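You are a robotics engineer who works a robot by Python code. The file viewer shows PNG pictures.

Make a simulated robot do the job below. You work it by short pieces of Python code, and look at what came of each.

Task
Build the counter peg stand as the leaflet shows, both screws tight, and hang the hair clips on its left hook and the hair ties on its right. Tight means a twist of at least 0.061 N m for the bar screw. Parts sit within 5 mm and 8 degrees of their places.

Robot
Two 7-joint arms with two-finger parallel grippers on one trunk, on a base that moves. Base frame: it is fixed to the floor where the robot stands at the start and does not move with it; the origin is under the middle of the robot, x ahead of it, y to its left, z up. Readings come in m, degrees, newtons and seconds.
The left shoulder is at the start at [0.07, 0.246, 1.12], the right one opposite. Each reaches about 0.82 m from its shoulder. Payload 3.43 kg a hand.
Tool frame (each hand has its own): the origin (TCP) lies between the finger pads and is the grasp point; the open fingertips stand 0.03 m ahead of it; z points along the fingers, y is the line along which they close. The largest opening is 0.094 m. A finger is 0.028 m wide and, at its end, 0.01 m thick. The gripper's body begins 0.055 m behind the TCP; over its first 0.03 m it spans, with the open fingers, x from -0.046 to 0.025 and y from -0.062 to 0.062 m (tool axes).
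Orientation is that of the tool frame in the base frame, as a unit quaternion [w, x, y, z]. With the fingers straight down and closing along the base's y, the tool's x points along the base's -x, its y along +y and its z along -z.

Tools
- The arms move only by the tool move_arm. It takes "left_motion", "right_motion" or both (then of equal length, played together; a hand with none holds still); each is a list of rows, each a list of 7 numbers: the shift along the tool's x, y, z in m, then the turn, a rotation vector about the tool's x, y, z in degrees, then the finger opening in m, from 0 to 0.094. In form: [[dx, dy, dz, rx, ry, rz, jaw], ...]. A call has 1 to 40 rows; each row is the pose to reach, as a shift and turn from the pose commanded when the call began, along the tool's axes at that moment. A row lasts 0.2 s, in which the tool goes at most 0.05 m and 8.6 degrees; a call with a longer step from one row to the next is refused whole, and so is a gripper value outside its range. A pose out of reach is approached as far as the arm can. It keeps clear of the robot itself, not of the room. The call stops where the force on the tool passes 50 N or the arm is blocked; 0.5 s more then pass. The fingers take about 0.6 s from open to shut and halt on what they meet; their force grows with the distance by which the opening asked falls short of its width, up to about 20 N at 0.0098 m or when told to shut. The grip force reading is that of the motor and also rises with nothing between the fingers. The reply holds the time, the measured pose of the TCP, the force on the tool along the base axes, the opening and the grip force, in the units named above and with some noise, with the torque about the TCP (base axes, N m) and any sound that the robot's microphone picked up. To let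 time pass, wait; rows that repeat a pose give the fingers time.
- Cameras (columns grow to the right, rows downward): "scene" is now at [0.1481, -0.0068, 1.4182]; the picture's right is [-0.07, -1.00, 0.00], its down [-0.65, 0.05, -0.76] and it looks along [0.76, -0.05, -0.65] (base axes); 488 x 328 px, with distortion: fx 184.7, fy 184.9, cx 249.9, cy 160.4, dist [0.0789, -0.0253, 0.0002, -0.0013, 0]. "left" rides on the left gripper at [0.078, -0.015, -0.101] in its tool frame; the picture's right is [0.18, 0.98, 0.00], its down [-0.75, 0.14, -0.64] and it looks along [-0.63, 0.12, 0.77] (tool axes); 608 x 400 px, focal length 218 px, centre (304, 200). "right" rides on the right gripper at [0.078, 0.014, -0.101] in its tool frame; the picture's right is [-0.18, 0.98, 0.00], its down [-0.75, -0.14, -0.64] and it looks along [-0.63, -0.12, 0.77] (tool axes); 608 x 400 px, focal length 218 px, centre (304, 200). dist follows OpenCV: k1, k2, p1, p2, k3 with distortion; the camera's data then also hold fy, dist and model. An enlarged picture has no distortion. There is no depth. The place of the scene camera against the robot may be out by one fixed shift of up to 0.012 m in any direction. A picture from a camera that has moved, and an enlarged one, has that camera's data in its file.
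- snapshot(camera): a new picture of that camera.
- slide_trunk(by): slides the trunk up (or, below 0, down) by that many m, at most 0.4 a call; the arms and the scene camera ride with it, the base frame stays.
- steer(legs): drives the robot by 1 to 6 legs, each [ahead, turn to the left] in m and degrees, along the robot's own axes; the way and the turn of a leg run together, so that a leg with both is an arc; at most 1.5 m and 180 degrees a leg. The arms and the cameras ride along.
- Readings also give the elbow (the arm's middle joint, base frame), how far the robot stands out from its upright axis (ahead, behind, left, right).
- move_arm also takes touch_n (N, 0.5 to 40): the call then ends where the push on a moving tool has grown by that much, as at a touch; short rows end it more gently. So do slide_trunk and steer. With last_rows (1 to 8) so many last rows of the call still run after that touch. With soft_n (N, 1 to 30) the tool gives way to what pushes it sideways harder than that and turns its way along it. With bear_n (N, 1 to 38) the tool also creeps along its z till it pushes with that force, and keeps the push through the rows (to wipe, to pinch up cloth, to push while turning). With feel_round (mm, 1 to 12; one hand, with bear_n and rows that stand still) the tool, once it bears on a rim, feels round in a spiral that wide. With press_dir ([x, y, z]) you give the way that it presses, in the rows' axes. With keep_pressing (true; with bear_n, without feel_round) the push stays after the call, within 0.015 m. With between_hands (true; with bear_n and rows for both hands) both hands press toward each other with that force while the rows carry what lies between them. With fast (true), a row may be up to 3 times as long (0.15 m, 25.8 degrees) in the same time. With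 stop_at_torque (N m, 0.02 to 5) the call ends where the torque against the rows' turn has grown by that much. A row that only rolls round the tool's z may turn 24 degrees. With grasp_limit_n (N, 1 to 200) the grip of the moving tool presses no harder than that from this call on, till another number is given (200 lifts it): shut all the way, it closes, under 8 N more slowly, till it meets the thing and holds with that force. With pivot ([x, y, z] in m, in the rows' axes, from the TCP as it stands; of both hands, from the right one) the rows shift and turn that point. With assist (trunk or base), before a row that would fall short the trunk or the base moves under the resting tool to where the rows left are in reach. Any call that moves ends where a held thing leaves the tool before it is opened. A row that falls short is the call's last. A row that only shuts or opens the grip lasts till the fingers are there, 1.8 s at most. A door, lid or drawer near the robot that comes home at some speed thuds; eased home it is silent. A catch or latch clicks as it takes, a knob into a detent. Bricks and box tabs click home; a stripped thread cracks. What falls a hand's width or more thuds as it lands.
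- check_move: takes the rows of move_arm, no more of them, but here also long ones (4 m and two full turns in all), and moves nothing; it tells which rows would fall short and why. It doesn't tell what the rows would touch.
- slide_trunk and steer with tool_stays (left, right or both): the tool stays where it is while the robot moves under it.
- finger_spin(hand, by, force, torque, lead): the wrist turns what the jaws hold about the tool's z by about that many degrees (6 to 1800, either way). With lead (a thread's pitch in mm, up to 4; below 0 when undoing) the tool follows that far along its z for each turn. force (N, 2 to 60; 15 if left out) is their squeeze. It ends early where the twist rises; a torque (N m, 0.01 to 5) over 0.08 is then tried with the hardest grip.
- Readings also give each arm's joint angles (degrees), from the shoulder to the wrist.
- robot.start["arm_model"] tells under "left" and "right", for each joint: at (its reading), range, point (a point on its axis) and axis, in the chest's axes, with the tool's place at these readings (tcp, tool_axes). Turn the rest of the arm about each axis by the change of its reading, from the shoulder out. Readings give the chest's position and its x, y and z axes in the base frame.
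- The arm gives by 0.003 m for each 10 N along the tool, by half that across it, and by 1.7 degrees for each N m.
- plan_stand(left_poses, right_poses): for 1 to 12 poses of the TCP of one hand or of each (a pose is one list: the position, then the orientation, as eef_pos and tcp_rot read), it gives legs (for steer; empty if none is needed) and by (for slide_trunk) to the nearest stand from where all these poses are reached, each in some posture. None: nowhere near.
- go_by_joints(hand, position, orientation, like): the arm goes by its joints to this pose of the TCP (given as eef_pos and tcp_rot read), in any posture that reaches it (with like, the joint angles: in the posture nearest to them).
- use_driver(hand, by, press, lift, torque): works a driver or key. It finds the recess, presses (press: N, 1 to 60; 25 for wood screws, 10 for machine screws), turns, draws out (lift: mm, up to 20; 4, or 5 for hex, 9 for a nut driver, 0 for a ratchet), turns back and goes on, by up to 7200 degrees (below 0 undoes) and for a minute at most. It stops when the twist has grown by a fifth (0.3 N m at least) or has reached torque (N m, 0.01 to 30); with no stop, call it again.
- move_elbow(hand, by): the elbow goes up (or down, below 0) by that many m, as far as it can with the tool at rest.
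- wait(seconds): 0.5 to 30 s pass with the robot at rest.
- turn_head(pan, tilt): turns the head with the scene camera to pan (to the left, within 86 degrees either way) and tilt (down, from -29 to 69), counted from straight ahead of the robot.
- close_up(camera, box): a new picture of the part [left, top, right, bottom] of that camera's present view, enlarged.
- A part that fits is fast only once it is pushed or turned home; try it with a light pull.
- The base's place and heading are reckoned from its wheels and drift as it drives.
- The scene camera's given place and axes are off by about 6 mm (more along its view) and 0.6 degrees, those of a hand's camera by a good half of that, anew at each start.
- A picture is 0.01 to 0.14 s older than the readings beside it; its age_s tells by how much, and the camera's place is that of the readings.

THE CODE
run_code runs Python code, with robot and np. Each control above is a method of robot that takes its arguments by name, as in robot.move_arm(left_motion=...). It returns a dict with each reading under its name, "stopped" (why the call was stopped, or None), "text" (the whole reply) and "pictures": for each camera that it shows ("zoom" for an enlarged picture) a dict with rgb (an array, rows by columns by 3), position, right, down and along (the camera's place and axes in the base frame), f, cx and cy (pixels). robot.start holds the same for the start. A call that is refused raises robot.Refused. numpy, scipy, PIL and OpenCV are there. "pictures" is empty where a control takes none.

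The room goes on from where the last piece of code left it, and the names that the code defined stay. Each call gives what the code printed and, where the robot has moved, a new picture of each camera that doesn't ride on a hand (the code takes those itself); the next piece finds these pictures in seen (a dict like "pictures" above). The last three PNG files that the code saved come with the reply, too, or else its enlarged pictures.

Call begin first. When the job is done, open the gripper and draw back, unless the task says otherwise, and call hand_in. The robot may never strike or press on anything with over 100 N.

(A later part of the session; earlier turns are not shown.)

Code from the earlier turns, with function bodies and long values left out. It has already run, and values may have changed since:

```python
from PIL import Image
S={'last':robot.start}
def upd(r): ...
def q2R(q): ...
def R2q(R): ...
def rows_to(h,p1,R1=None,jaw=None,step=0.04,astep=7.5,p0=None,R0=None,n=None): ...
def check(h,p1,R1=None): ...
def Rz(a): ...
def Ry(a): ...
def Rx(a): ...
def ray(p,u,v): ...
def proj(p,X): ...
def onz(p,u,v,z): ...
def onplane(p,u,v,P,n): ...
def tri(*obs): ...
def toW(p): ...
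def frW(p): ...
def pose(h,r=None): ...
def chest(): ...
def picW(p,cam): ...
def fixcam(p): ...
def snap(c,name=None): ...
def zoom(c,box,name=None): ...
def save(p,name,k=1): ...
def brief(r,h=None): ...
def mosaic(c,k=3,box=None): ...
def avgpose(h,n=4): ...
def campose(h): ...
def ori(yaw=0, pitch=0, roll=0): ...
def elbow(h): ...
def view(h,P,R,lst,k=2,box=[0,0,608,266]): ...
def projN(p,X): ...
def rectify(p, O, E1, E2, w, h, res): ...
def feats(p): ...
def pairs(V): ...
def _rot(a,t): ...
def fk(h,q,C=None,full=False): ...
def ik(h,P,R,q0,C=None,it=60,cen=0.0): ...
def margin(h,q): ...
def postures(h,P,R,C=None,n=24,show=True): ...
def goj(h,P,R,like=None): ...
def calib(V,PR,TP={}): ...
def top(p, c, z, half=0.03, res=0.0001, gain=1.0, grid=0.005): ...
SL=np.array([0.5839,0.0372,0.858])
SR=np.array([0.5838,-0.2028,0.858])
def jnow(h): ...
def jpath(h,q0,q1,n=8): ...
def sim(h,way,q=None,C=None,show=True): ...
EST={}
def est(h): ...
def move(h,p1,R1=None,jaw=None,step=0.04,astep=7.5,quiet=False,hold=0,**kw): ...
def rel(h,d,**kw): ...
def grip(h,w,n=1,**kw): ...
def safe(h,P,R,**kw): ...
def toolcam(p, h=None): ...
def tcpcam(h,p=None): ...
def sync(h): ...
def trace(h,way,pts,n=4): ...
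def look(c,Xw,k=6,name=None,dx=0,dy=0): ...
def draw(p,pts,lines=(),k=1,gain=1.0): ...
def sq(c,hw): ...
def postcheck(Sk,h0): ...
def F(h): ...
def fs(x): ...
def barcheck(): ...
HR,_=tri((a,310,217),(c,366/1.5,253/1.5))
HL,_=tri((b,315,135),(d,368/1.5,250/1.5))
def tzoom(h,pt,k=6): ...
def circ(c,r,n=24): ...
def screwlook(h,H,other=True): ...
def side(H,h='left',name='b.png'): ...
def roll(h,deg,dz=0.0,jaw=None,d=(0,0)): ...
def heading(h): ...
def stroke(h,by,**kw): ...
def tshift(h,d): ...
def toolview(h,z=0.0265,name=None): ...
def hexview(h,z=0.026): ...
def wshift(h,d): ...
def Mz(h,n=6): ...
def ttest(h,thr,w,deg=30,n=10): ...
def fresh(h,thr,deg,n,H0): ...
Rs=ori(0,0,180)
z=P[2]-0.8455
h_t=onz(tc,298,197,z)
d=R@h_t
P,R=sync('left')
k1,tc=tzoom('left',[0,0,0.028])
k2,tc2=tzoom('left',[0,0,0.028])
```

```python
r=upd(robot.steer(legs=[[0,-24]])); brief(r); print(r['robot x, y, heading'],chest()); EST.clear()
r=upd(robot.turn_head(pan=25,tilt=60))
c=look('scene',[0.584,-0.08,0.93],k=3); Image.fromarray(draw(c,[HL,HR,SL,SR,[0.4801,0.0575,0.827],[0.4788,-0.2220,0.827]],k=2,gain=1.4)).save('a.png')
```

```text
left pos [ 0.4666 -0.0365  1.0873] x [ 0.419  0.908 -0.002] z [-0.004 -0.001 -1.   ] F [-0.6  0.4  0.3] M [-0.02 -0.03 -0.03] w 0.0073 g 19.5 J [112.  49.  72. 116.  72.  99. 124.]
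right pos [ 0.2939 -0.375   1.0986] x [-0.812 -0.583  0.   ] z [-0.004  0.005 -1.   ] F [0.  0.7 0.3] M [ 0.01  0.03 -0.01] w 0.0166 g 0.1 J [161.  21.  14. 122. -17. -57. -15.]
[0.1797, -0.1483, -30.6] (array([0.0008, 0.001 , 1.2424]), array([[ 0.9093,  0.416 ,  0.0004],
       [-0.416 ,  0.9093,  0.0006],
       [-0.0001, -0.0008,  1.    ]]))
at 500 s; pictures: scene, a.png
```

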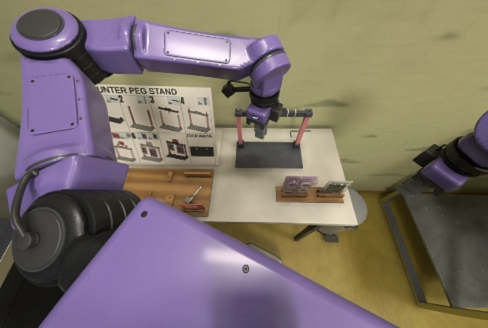

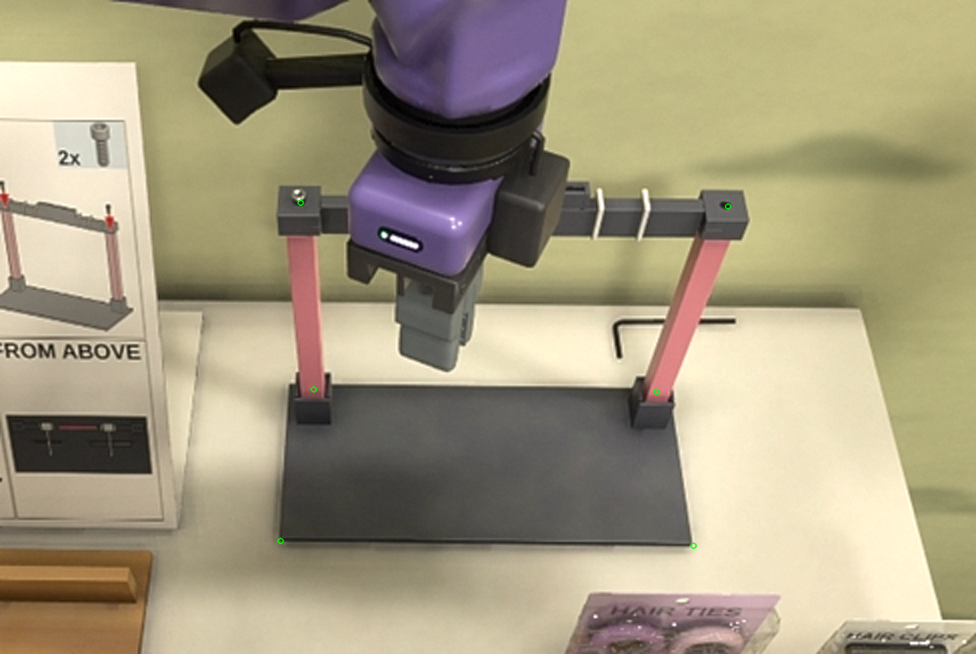

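```python
Rs=ori(-90,0,0)
safe('right',[0.40,-0.36,1.10],ori(45,30,0),jaw=0.094)
safe('right',[0.46,-0.33,1.085],ori(45,50,0),hold=1)
safe('left',[0.53,-0.17,1.085],Rs,step=0.025)
safe('left',[0.56,-0.203,1.085],Rs,step=0.015,hold=1); sync('left')
c=look('scene',[0.58,-0.22,1.32],k=3); save(c,'c.png',2)
safe('left',HR+[0,0,0.047],Rs,step=0.006,hold=2); sync('left')
k,tc,b,c=screwlook('left',HR)
```

```text
right pos [ 0.4002 -0.3607  1.0999] x [-0.615 -0.613 -0.496] z [ 0.351  0.351 -0.868] F [ 0.1 -0.4 -0.2] M [-0.03 -0.02 -0.03] w 0.0939 g 0.1 J [144.  39.  27. 109. -19. -43. -37.]
   elbow [ 0.04 -0.47  1.41]
right pos [ 0.4581 -0.3298  1.0862] x [-0.452 -0.457 -0.766] z [ 0.541  0.542 -0.643] F [-0.8 -1.1  0. ] M [ 0.   -0.02 -0.01] w 0.0939 g 0.1 J [123.  46.  43. 103. -16. -30. -55.]
   elbow [ 0.06 -0.51  1.34]
left pos [ 0.5283 -0.1729  1.0833] x [ 0.002  1.    -0.001] z [ 0.004 -0.001 -1.   ] F [0.4 0.7 0.2] M [ 0.   -0.04 -0.03] w 0.0073 g 19.9 J [105.  21.  75.  80.  74. 100. 140.]
   elbow [0.45 0.15 1.3 ]
left pos [ 0.5616 -0.2021  1.0871] x [0.002 1.    0.001] z [ 0.001  0.001 -1.   ] F [-0.1 -0.2 -0.5] M [-0.01 -0.    0.01] w 0.0073 g 20.2 J [103.  12.  74.  64.  75. 102. 132.]
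   elbow [0.44 0.11 1.3 ]
sync [ 0.5616 -0.2021  1.0871] [ 0.5615 -0.2023  1.0861]
left pos [ 0.5834 -0.201   1.0831] x [0.002 1.    0.001] z [ 0.001  0.001 -1.   ] F [-0.4  0.4 -0.3] M [ 0.01  0.02 -0.02] w 0.0073 g 19.8 J [102.  11.  74.  58.  76. 102. 127.]
   elbow [0.44 0.1  1.29]
sync [ 0.5834 -0.201   1.0831] [ 0.5828 -0.2006  1.084 ]
scene crop 185 109 x6
at 507 s; pictures: scene, c.png, a.png, b.png
```

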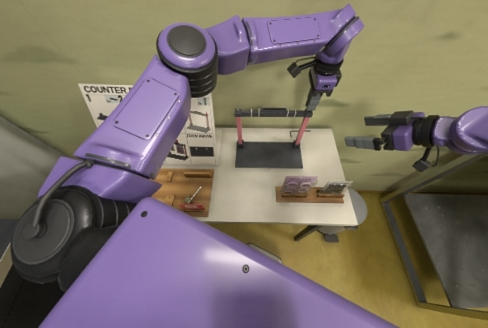

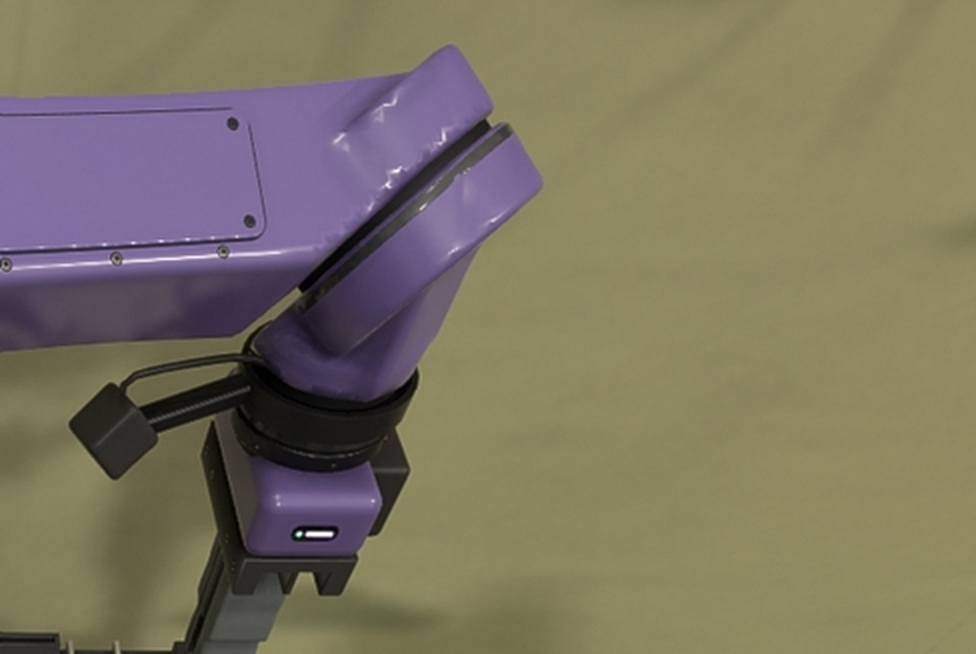

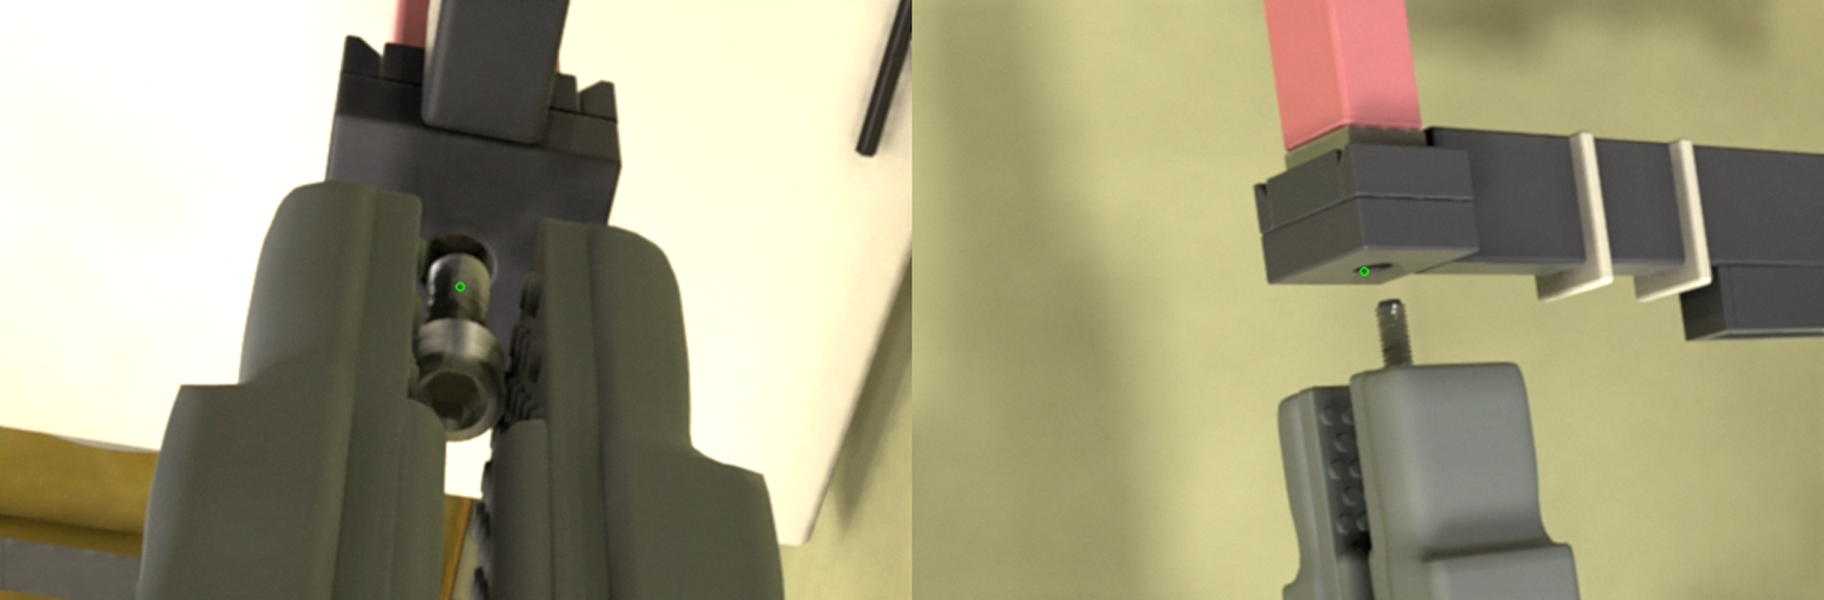

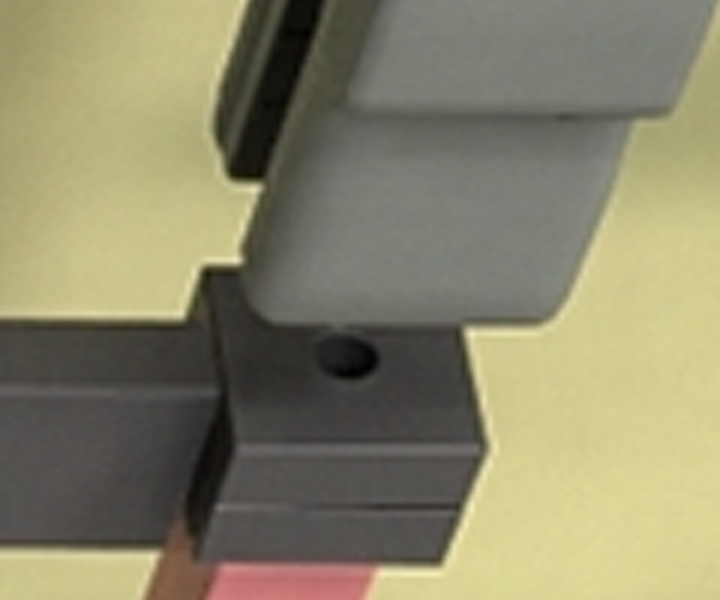

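```python
Ht=tri((k,459/1.5,264/1.5),(b,462/1.5,267/1.5)); Tt=tri((k,460/1.5,279/1.5),(b,479/1.5,302/1.5)); print(Ht,Tt,Ht[0]-Tt[0])
e=Ht[0]-Tt[0]
rel('left',[e[0],e[1],e[2]+0.002],step=0.001,hold=2)
k,tc,b,c=screwlook('left',HR)
```

```text
(array([ 0.5832, -0.2016,  1.036 ]), array([0., 0.])) (array([ 0.5829, -0.1996,  1.0417]), array([0.2, 0.2])) [ 0.0003 -0.002  -0.0057]
left pos [ 0.5842 -0.2054  1.0775] x [ 0.002  1.    -0.   ] z [-0.006 -0.    -1.   ] F [ 0.5 -0.   0.7] M [ 0.02 -0.01  0.  ] w 0.0073 g 19.7 J [101.   9.  74.  56.  76. 102. 126.]
scene crop 185 109 x6
at 508 s; pictures: scene, a.png, b.png
```

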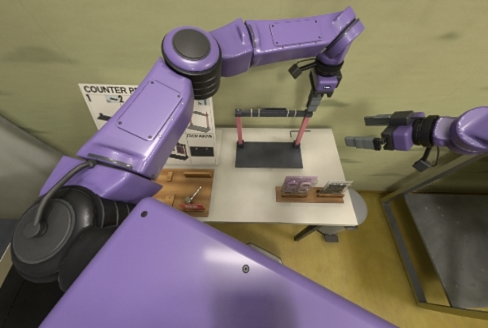

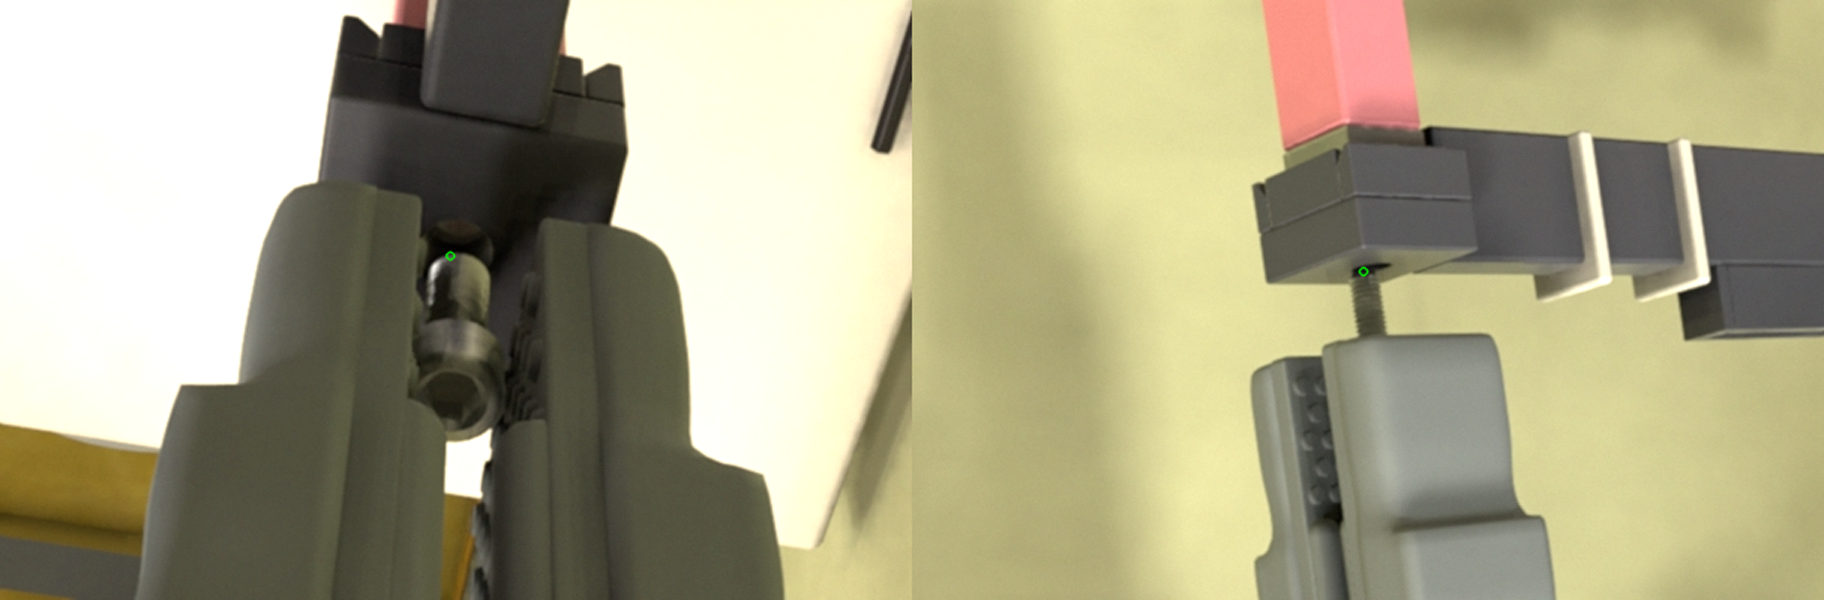

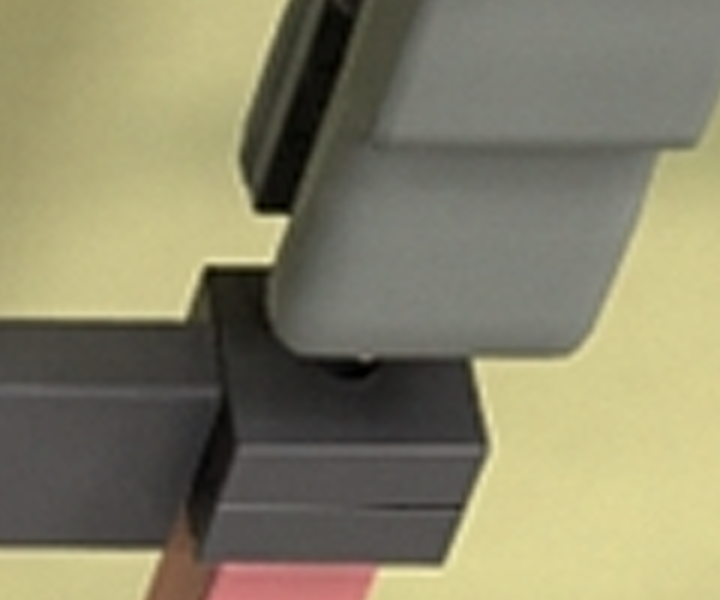

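```python
Ht=tri((k,458/1.5,250/1.5),(b,460/1.5,267/1.5)); Tt=tri((k,460/1.5,279/1.5),(b,453/1.5,271/1.5)); print(Ht,Tt,Ht[0]-Tt[0])
e=Ht[0]-Tt[0]
wshift('left',[e[0]*0.8,e[1]*0.8,0.0004])
k,tc,b,c=screwlook('left',HR)
```

```text
(array([ 0.5836, -0.2023,  1.0363]), array([0.7, 0.7])) (array([ 0.5839, -0.2041,  1.0371]), array([1.1, 1.1])) [-0.0003  0.0018 -0.0008]
scene crop 185 109 x6
at 509 s; pictures: scene, a.png, b.png
```

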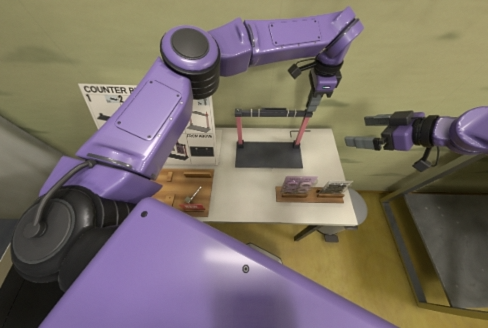

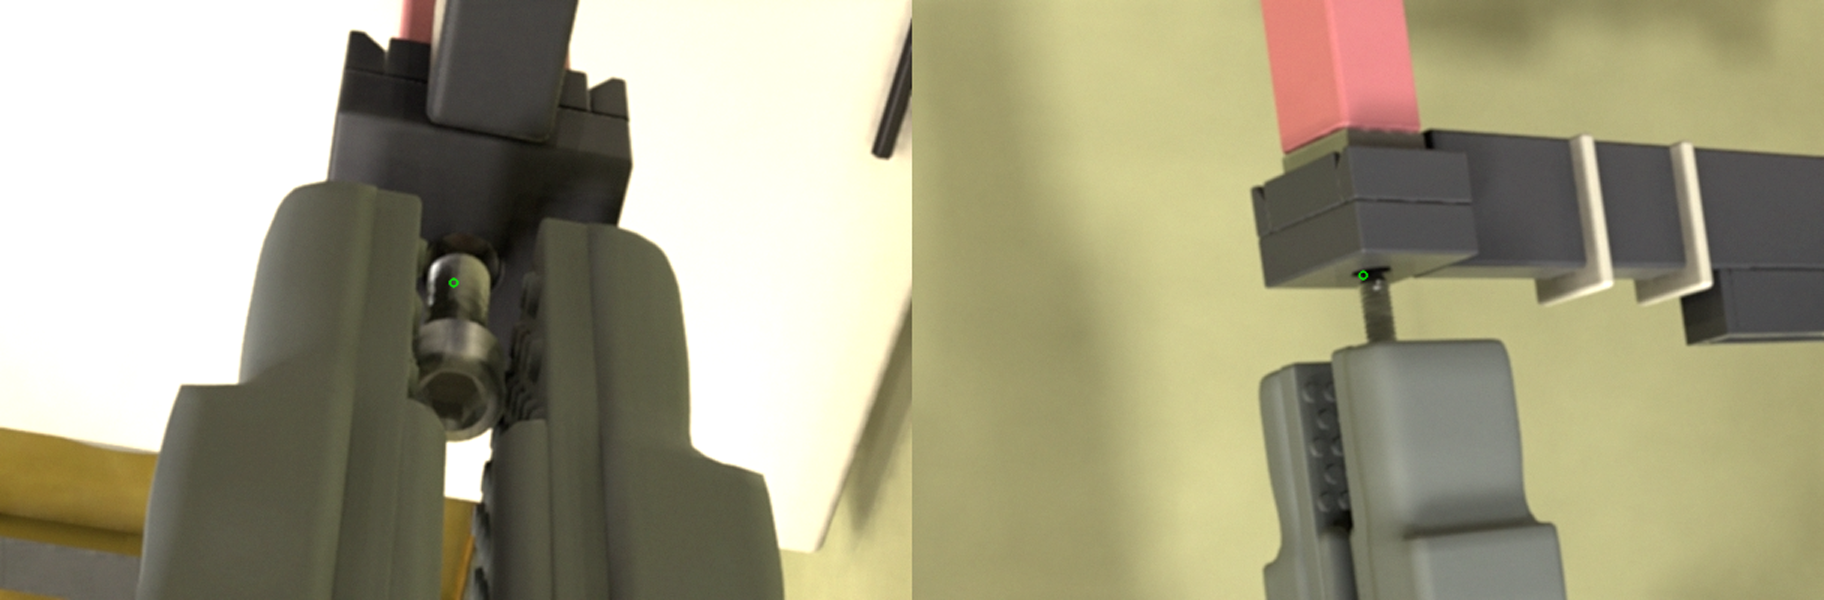

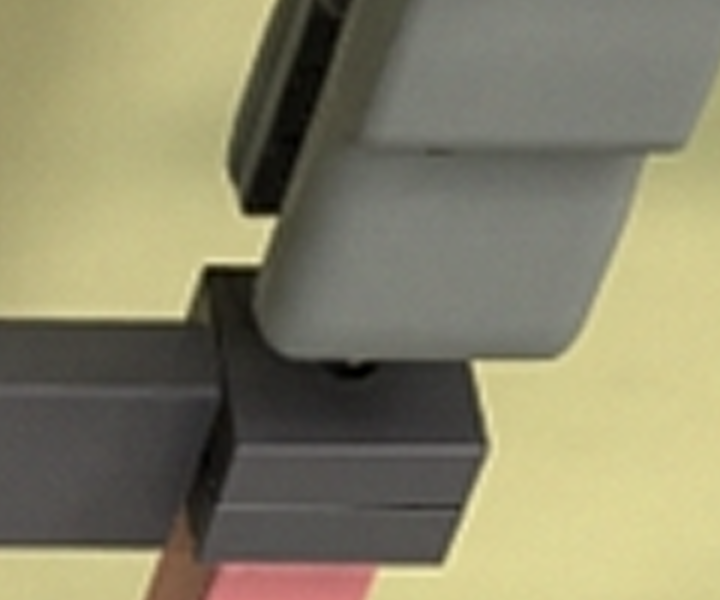

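```python
P0,_=sync('left')
r=rel('left',[0.0003,0.0002,-0.002],step=0.0005,touch_n=2.5)
if not r['stopped']: r=rel('left',[0,0,-0.0095],step=0.0007,touch_n=2.5)
P1,_=sync('left'); print(P1-P0)
k,tc,b,c=screwlook('left',HR)
```

```text
sync [ 0.5822 -0.204   1.0782] [ 0.5841 -0.2039  1.0787]
left pos [ 0.5843 -0.203   1.077 ] x [ 0.002  1.    -0.   ] z [-0.006 -0.    -1.   ] F [-0.   0.2 -0.4] M [-0.    0.01  0.02] w 0.0073 g 20.4 J [101.  10.  74.  56.  76. 102. 126.]
left pos [ 0.5831 -0.2028  1.0664] x [0.003 1.    0.003] z [-0.006  0.003 -1.   ] F [-0.  -0.6 -2.4] M [ 0.    0.05 -0.02] w 0.0073 g 19.4 J [100.  10.  74.  56.  76. 101. 127.]
sync [ 0.5831 -0.2028  1.0664] [ 0.5843 -0.2049  1.0669]
[ 0.0006  0.0001 -0.0118]
scene crop 185 109 x6
at 514 s; pictures: scene, a.png, b.png
```

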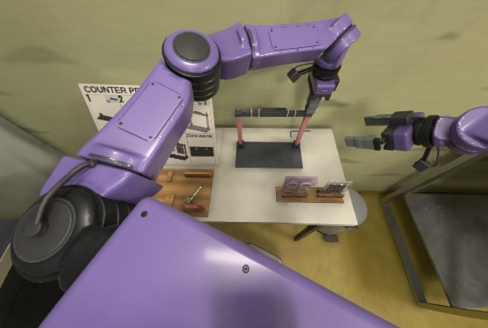

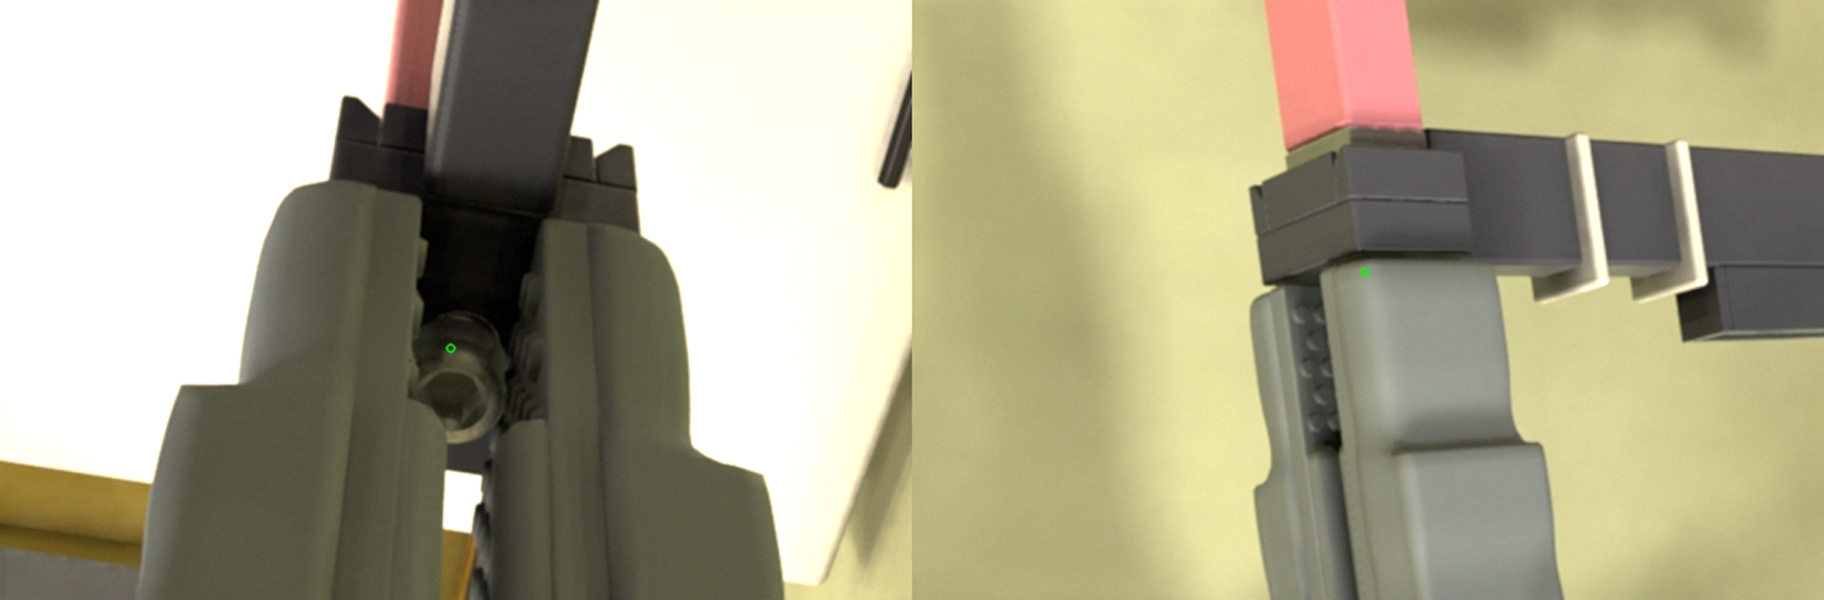

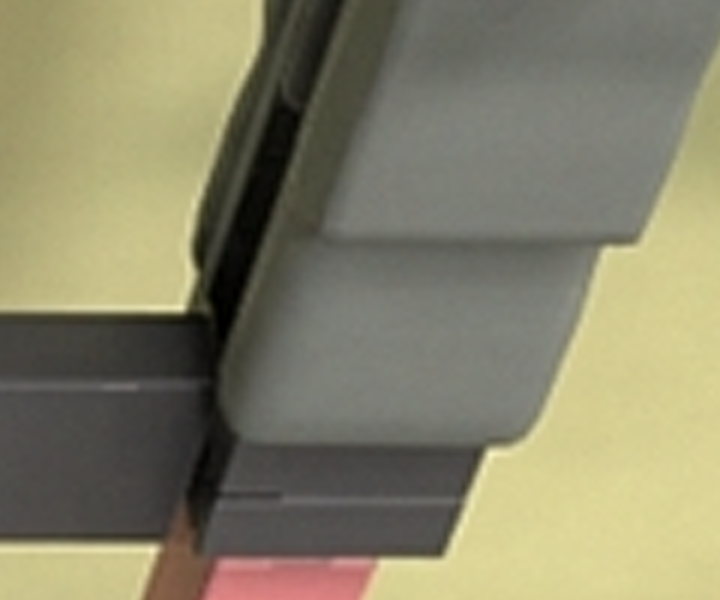

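```python
grip('left',0.016)
wshift('left',[0,0.001,0.0008])
roll('left',heading('left')+135,jaw=0.016); print(pose('left')[0],heading('left'),jnow('left'))
side(HR,'right'); Image.fromarray(hexview('left',0.0245)).save('a.png')
```

```text
left pos [ 0.5835 -0.2035  1.0673] x [ 0.003  1.    -0.   ] z [-0.006 -0.    -1.   ] F [ 1.  -0.5  0.2] M [-0.05  0.   -0.02] w 0.0164 g 0.0 J [100.  10.  74.  56.  76. 101. 127.]
[ 0.5833 -0.2024  1.0676] -134.73042858917677 [101.3   9.9  71.8  56.6  77.8  99.9  82.9]
at 516 s; pictures: scene, b.png, a.png
```

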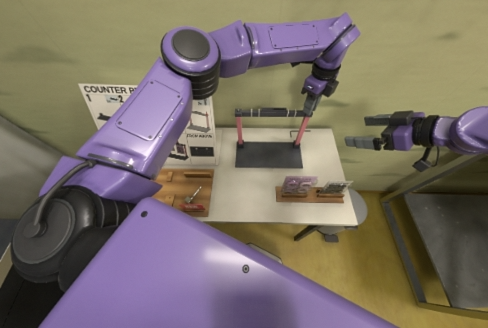

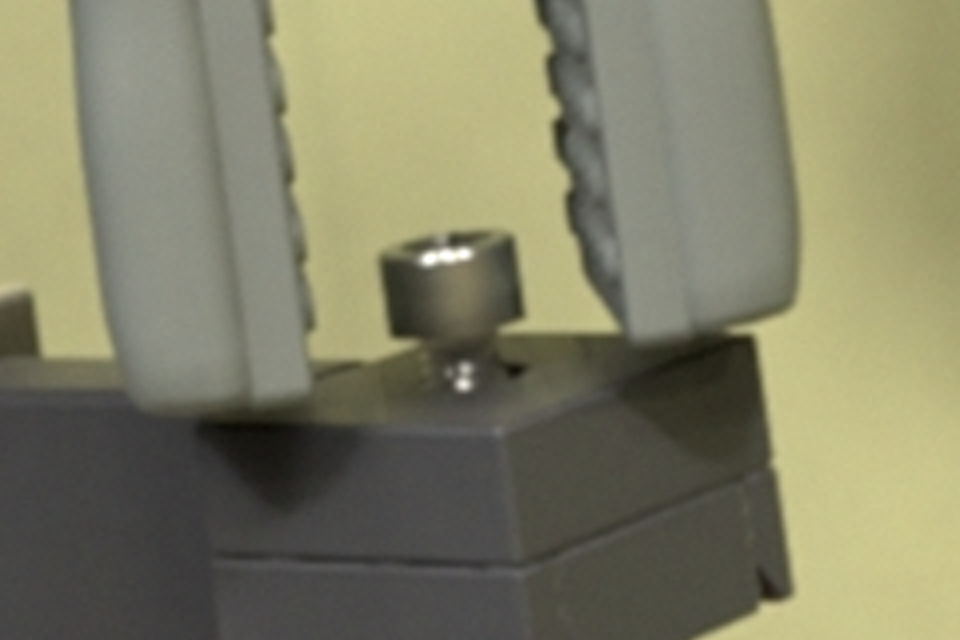

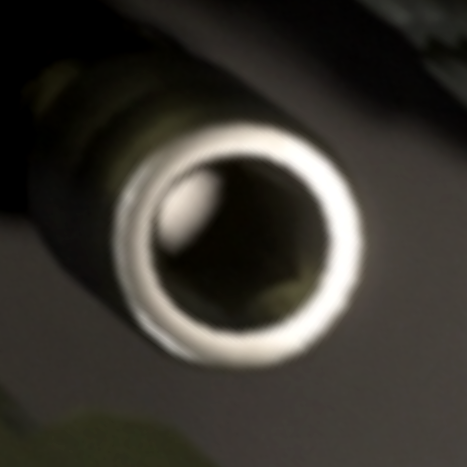

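```python
def mystroke(h,deg=80,thr=None,n=4):
    upd(robot.move_arm(**{h+'_motion':[[0,0,0,0,0,-deg*(j+1)/n,0.016] for j in range(n)]}))
    upd(robot.move_arm(**{h+'_motion':[[0,0,0,0,0,0,0.0]]}))
    w=S['last'][h+'_width']; h0=heading(h)
    kw={'stop_at_torque':thr} if thr else {}
    r=upd(robot.move_arm(**{h+'_motion':[[0,0,0,0,0,deg*(j+1)/n,0.0] for j in range(n)]},**kw)); f=np.round(F(h),1); t=h0-heading(h)
    upd(robot.move_arm(**{h+'_motion':[[0,0,0,0,0,0,0.016]]})); EST.pop(h,None)
    print('w',w,'turn',round(t),'F',f,pose(h)[0],r['stopped'] or '', [l for l in r['text'].split('\n') if 'sound' in l or 'reach' in l])
    return r
wshift('left',[0,0,0.0004])
for i in range(6):
    r=mystroke('left',80,0.07)
    if r['stopped']: break
print(heading('left'),jnow('left'))
side(HR,'right'); Image.fromarray(hexview('left',0.0255)).save('a.png')
```

```text
w 0.0074 turn 80 F [ 0.1  0.1 -0.2] [ 0.5839 -0.2027  1.0683]  []
w 0.0074 turn 80 F [-0.4 -0.1 -0.1] [ 0.5837 -0.2043  1.0697]  []
w 0.0075 turn 80 F [-1.   0.2 -0.2] [ 0.5851 -0.2034  1.07  ]  []
w 0.0068 turn 80 F [-1.2  0.6  0.9] [ 0.5845 -0.2042  1.0684]  []
w 0.0074 turn 80 F [-0.   1.  -1.2] [ 0.586  -0.2039  1.0698]  []
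w 0.0074 turn 80 F [-0.9  1.3  0.3] [ 0.582  -0.2027  1.0698]  []
-134.83801542918854 [101.   10.1  72.4  56.8  77.3 100.1  82.8]
at 543 s; pictures: scene, b.png, a.png
```

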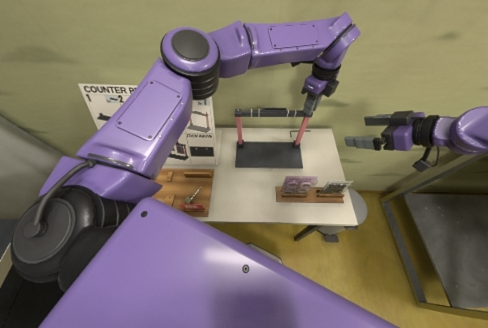

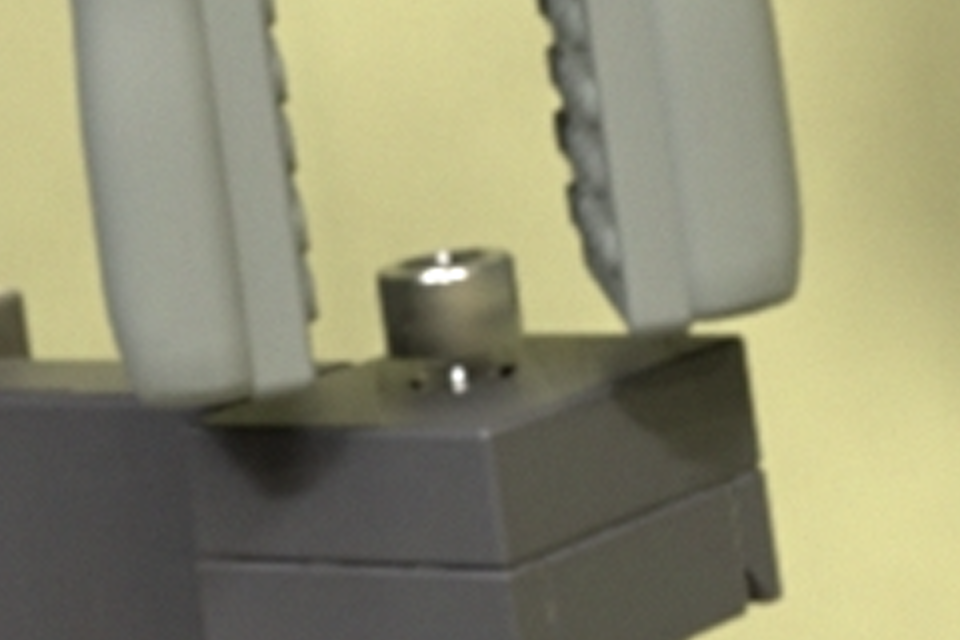

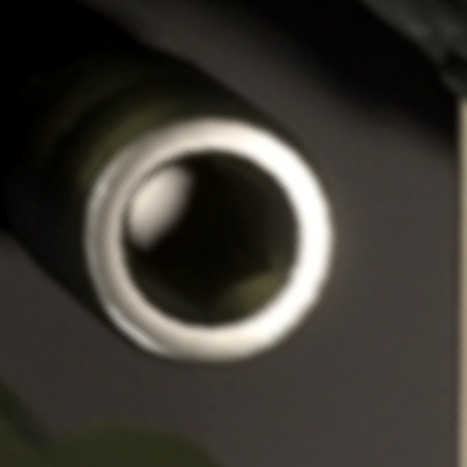

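```python
wshift('left',[0,0.0003,-0.0008])
for i in range(8):
    r=mystroke('left',80,0.07)
    if r['stopped']: break
if r['stopped']: roll('left',heading('left')+135,jaw=0.016)
print(i,heading('left'),jnow('left'))
side(HR,'right'); Image.fromarray(hexview('left',0.0265)).save('a.png')
```

```text
w 0.007 turn 80 F [ 0.8 -0.   2.4] [ 0.5825 -0.2046  1.0667]  []
w 0.007 turn 80 F [ 0.1 -0.5  2. ] [ 0.5819 -0.2029  1.067 ]  []
w 0.0073 turn 80 F [-0.8  0.1 -0.1] [ 0.5849 -0.2037  1.0681]  []
w 0.007 turn 80 F [ 0.3  0.  -0.7] [ 0.5831 -0.2031  1.067 ]  []
w 0.0074 turn 81 F [-0.6  0.  -0.1] [ 0.5827 -0.2019  1.0696]  []
w 0.0072 turn 80 F [-0.2 -0.   0.4] [ 0.5831 -0.2022  1.0688]  []
w 0.0071 turn 80 F [-0.4 -0.7  0.3] [ 0.5849 -0.202   1.0668]  []
w 0.0072 turn 80 F [ 0.2 -0.5 -0.8] [ 0.5831 -0.2028  1.0691]  []
7 -134.94583453047744 [100.9  10.2  72.6  56.9  76.9 100.3  82.6]
at 577 s; pictures: scene, b.png, a.png
```

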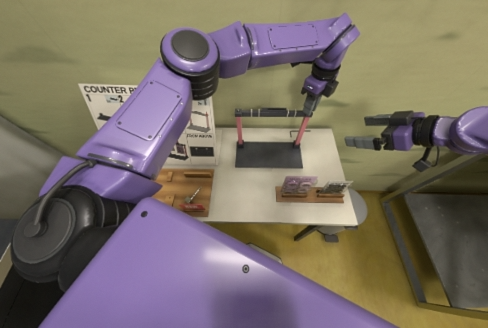

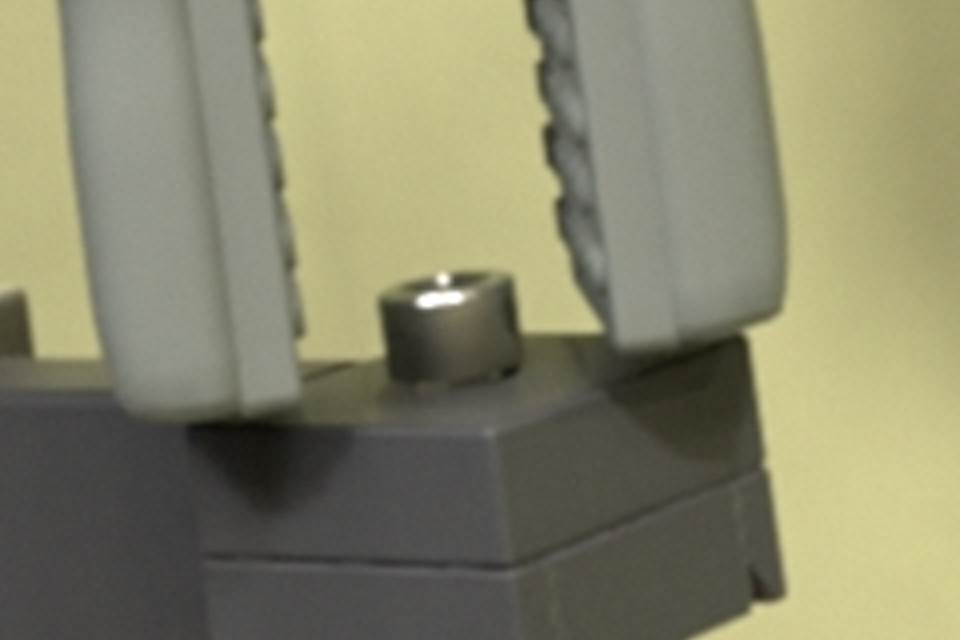

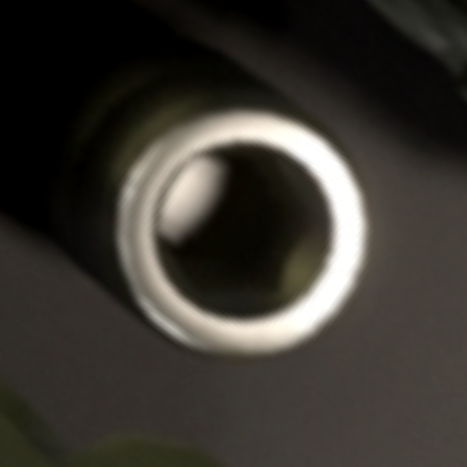

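```python
def hexview(h,z=0.026,g=0.5):
    k,tc=tzoom(h,[0,0,0.028]); P,R=pose(h)
    ex=R.T@np.array([0,-1.,0]); ey=R.T@np.array([-1.,0,0]); ex[2]=0; ey[2]=0
    im,ok=rectify(tc,np.array([0,0,z])-0.007*ex-0.007*ey,ex,ey,0.014,0.014,0.00003)
    a=im.astype(float); c=a[110:360,110:360]; lo,hi=np.percentile(c,1),np.percentile(c,85)
    return (np.clip((a-lo)/(hi-lo),0,1)**g*255).astype(np.uint8)
wshift('left',[0,0,0.0003])
for i in range(8):
    r=mystroke('left',80,0.07)
    if r['stopped']: break
if r['stopped']: roll('left',heading('left')+135,jaw=0.016)
print(i,heading('left'),jnow('left'))
side(HR,'right'); Image.fromarray(hexview('left',0.0265)).save('a.png')
```

```text
w 0.0074 turn 80 F [0.5 0.2 0.3] [ 0.5837 -0.2018  1.0687]  []
w 0.0068 turn 80 F [0.6 0.2 0.3] [ 0.5829 -0.203   1.0684]  []
w 0.0067 turn 80 F [-0.2  0.1  0. ] [ 0.5838 -0.2032  1.068 ]  []
w 0.0066 turn 80 F [-0.2  1.  -0.7] [ 0.5834 -0.2015  1.069 ]  []
w 0.0069 turn 80 F [-1.2  0.3 -0.1] [ 0.5848 -0.2032  1.0679]  []
w 0.0069 turn 80 F [ 0.4 -2.1  0.3] [ 0.5843 -0.202   1.0683]  []
w 0.007 turn 45 F [-0.3 -0.5  0.1] [ 0.5852 -0.2041  1.0679] stopped in row 3 (left hand): the torque grew by the amount asked; the commanded pose is now the measured one []
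6 -134.9452357724967 [102.    9.8  71.4  56.3  78.9 100.1  82.1]
at 607 s; pictures: scene, b.png, a.png
```

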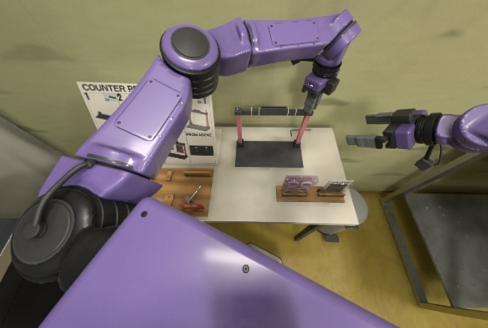

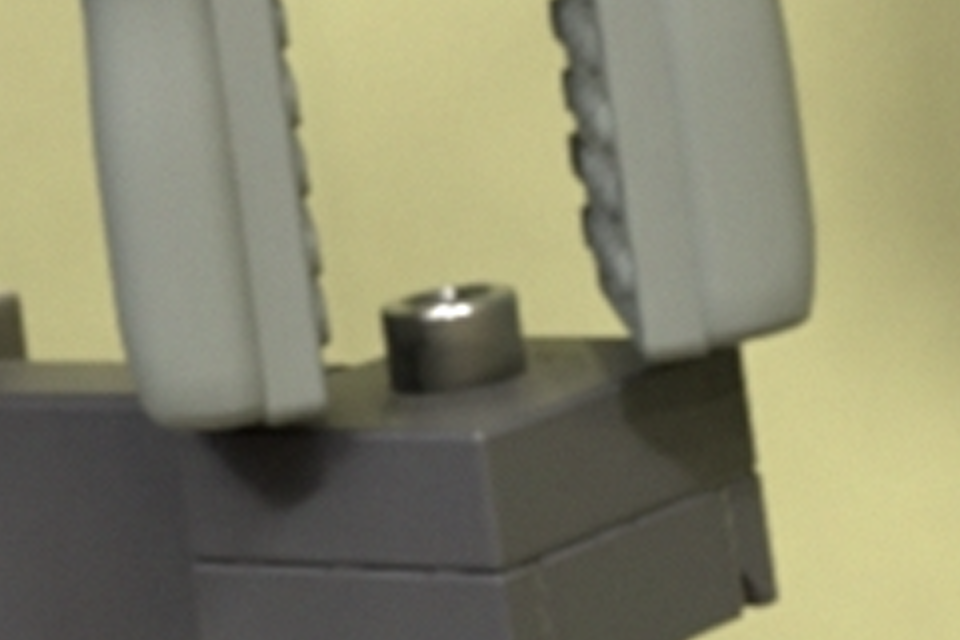

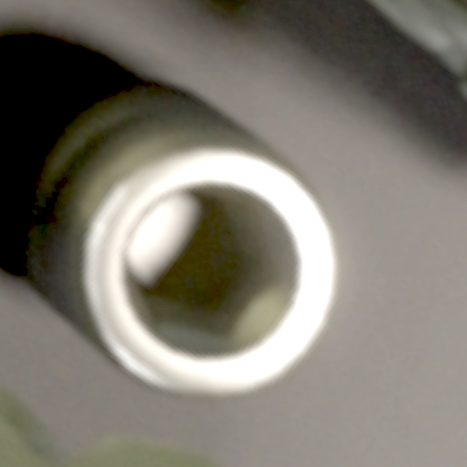

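```python
wshift('left',[-0.0009,0.0007,0.0003])
ims=[hexview('left',0.0265)]
for thr in [0.08,0.09,0.11]:
    r=mystroke('left',80,thr)
    if r['stopped']: roll('left',heading('left')+135,jaw=0.016)
    ims.append(hexview('left',0.0265))
Image.fromarray(np.hstack(ims)).save('a.png'); side(HR,'right')
```

```text
w 0.0071 turn 80 F [ 0.   0.  -2.1] [ 0.5837 -0.2014  1.0683]  []
w 0.0069 turn 26 F [-0.2 -0.6  0. ] [ 0.5835 -0.2029  1.067 ] stopped in row 3 (left hand): the torque grew by the amount asked; the commanded pose is now the measured one []
w 0.0074 turn 80 F [-0.3 -2.   0.8] [ 0.5837 -0.2001  1.0687]  []
at 621 s; pictures: scene, a.png, b.png
```

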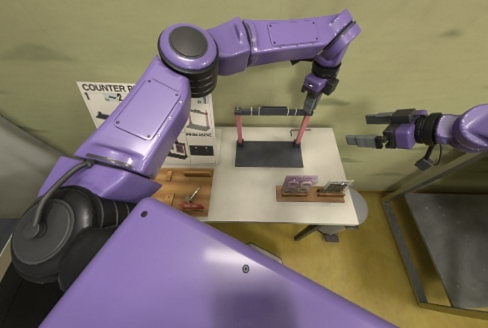

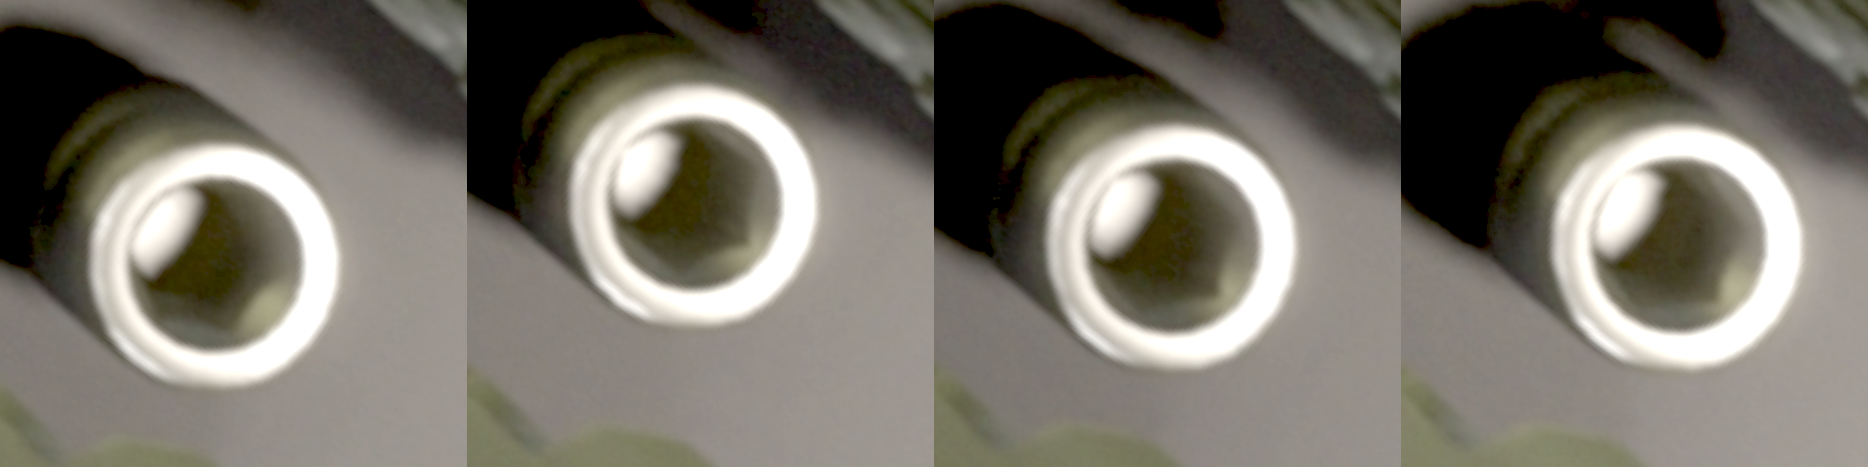

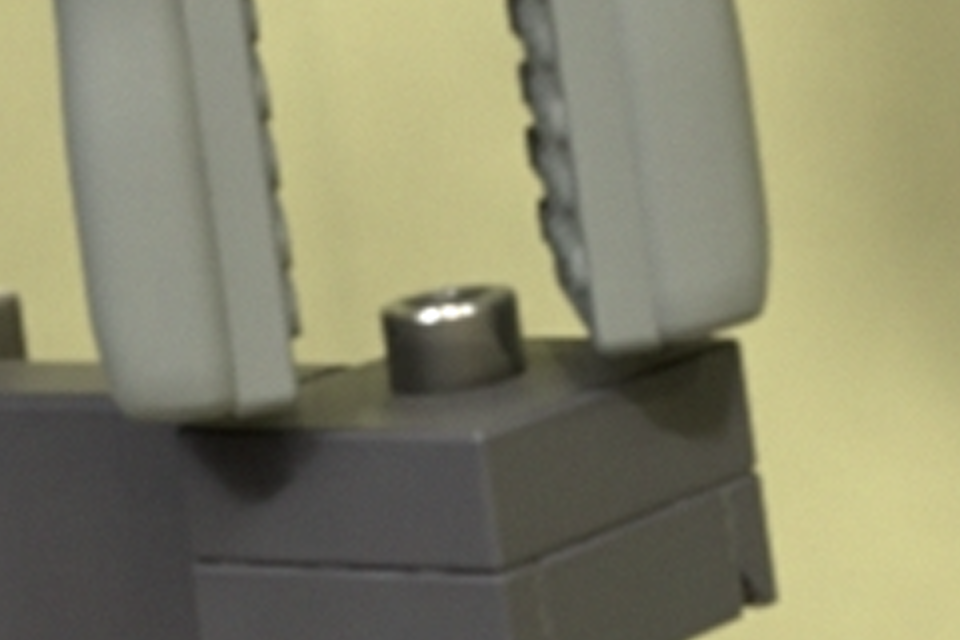

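```python
wshift('left',[0,-0.0006,0])
ims=[hexview('left',0.0265)]
for thr in [0.13,0.13,0.075]:
    r=mystroke('left',80,thr)
    if r['stopped']: roll('left',heading('left')+135,jaw=0.016)
    ims.append(hexview('left',0.0265))
Image.fromarray(np.hstack(ims)).save('a.png'); side(HR,'right')
```

```text
w 0.0073 turn 80 F [-0.2  0.3  0.9] [ 0.5834 -0.2037  1.0667]  []
w 0.0074 turn 80 F [-0.1  1.   0.4] [ 0.5855 -0.2028  1.0677]  []
w 0.0073 turn 80 F [ 1.7 -0.4  0.4] [ 0.5838 -0.2009  1.0674]  []
at 634 s; pictures: scene, a.png, b.png
```

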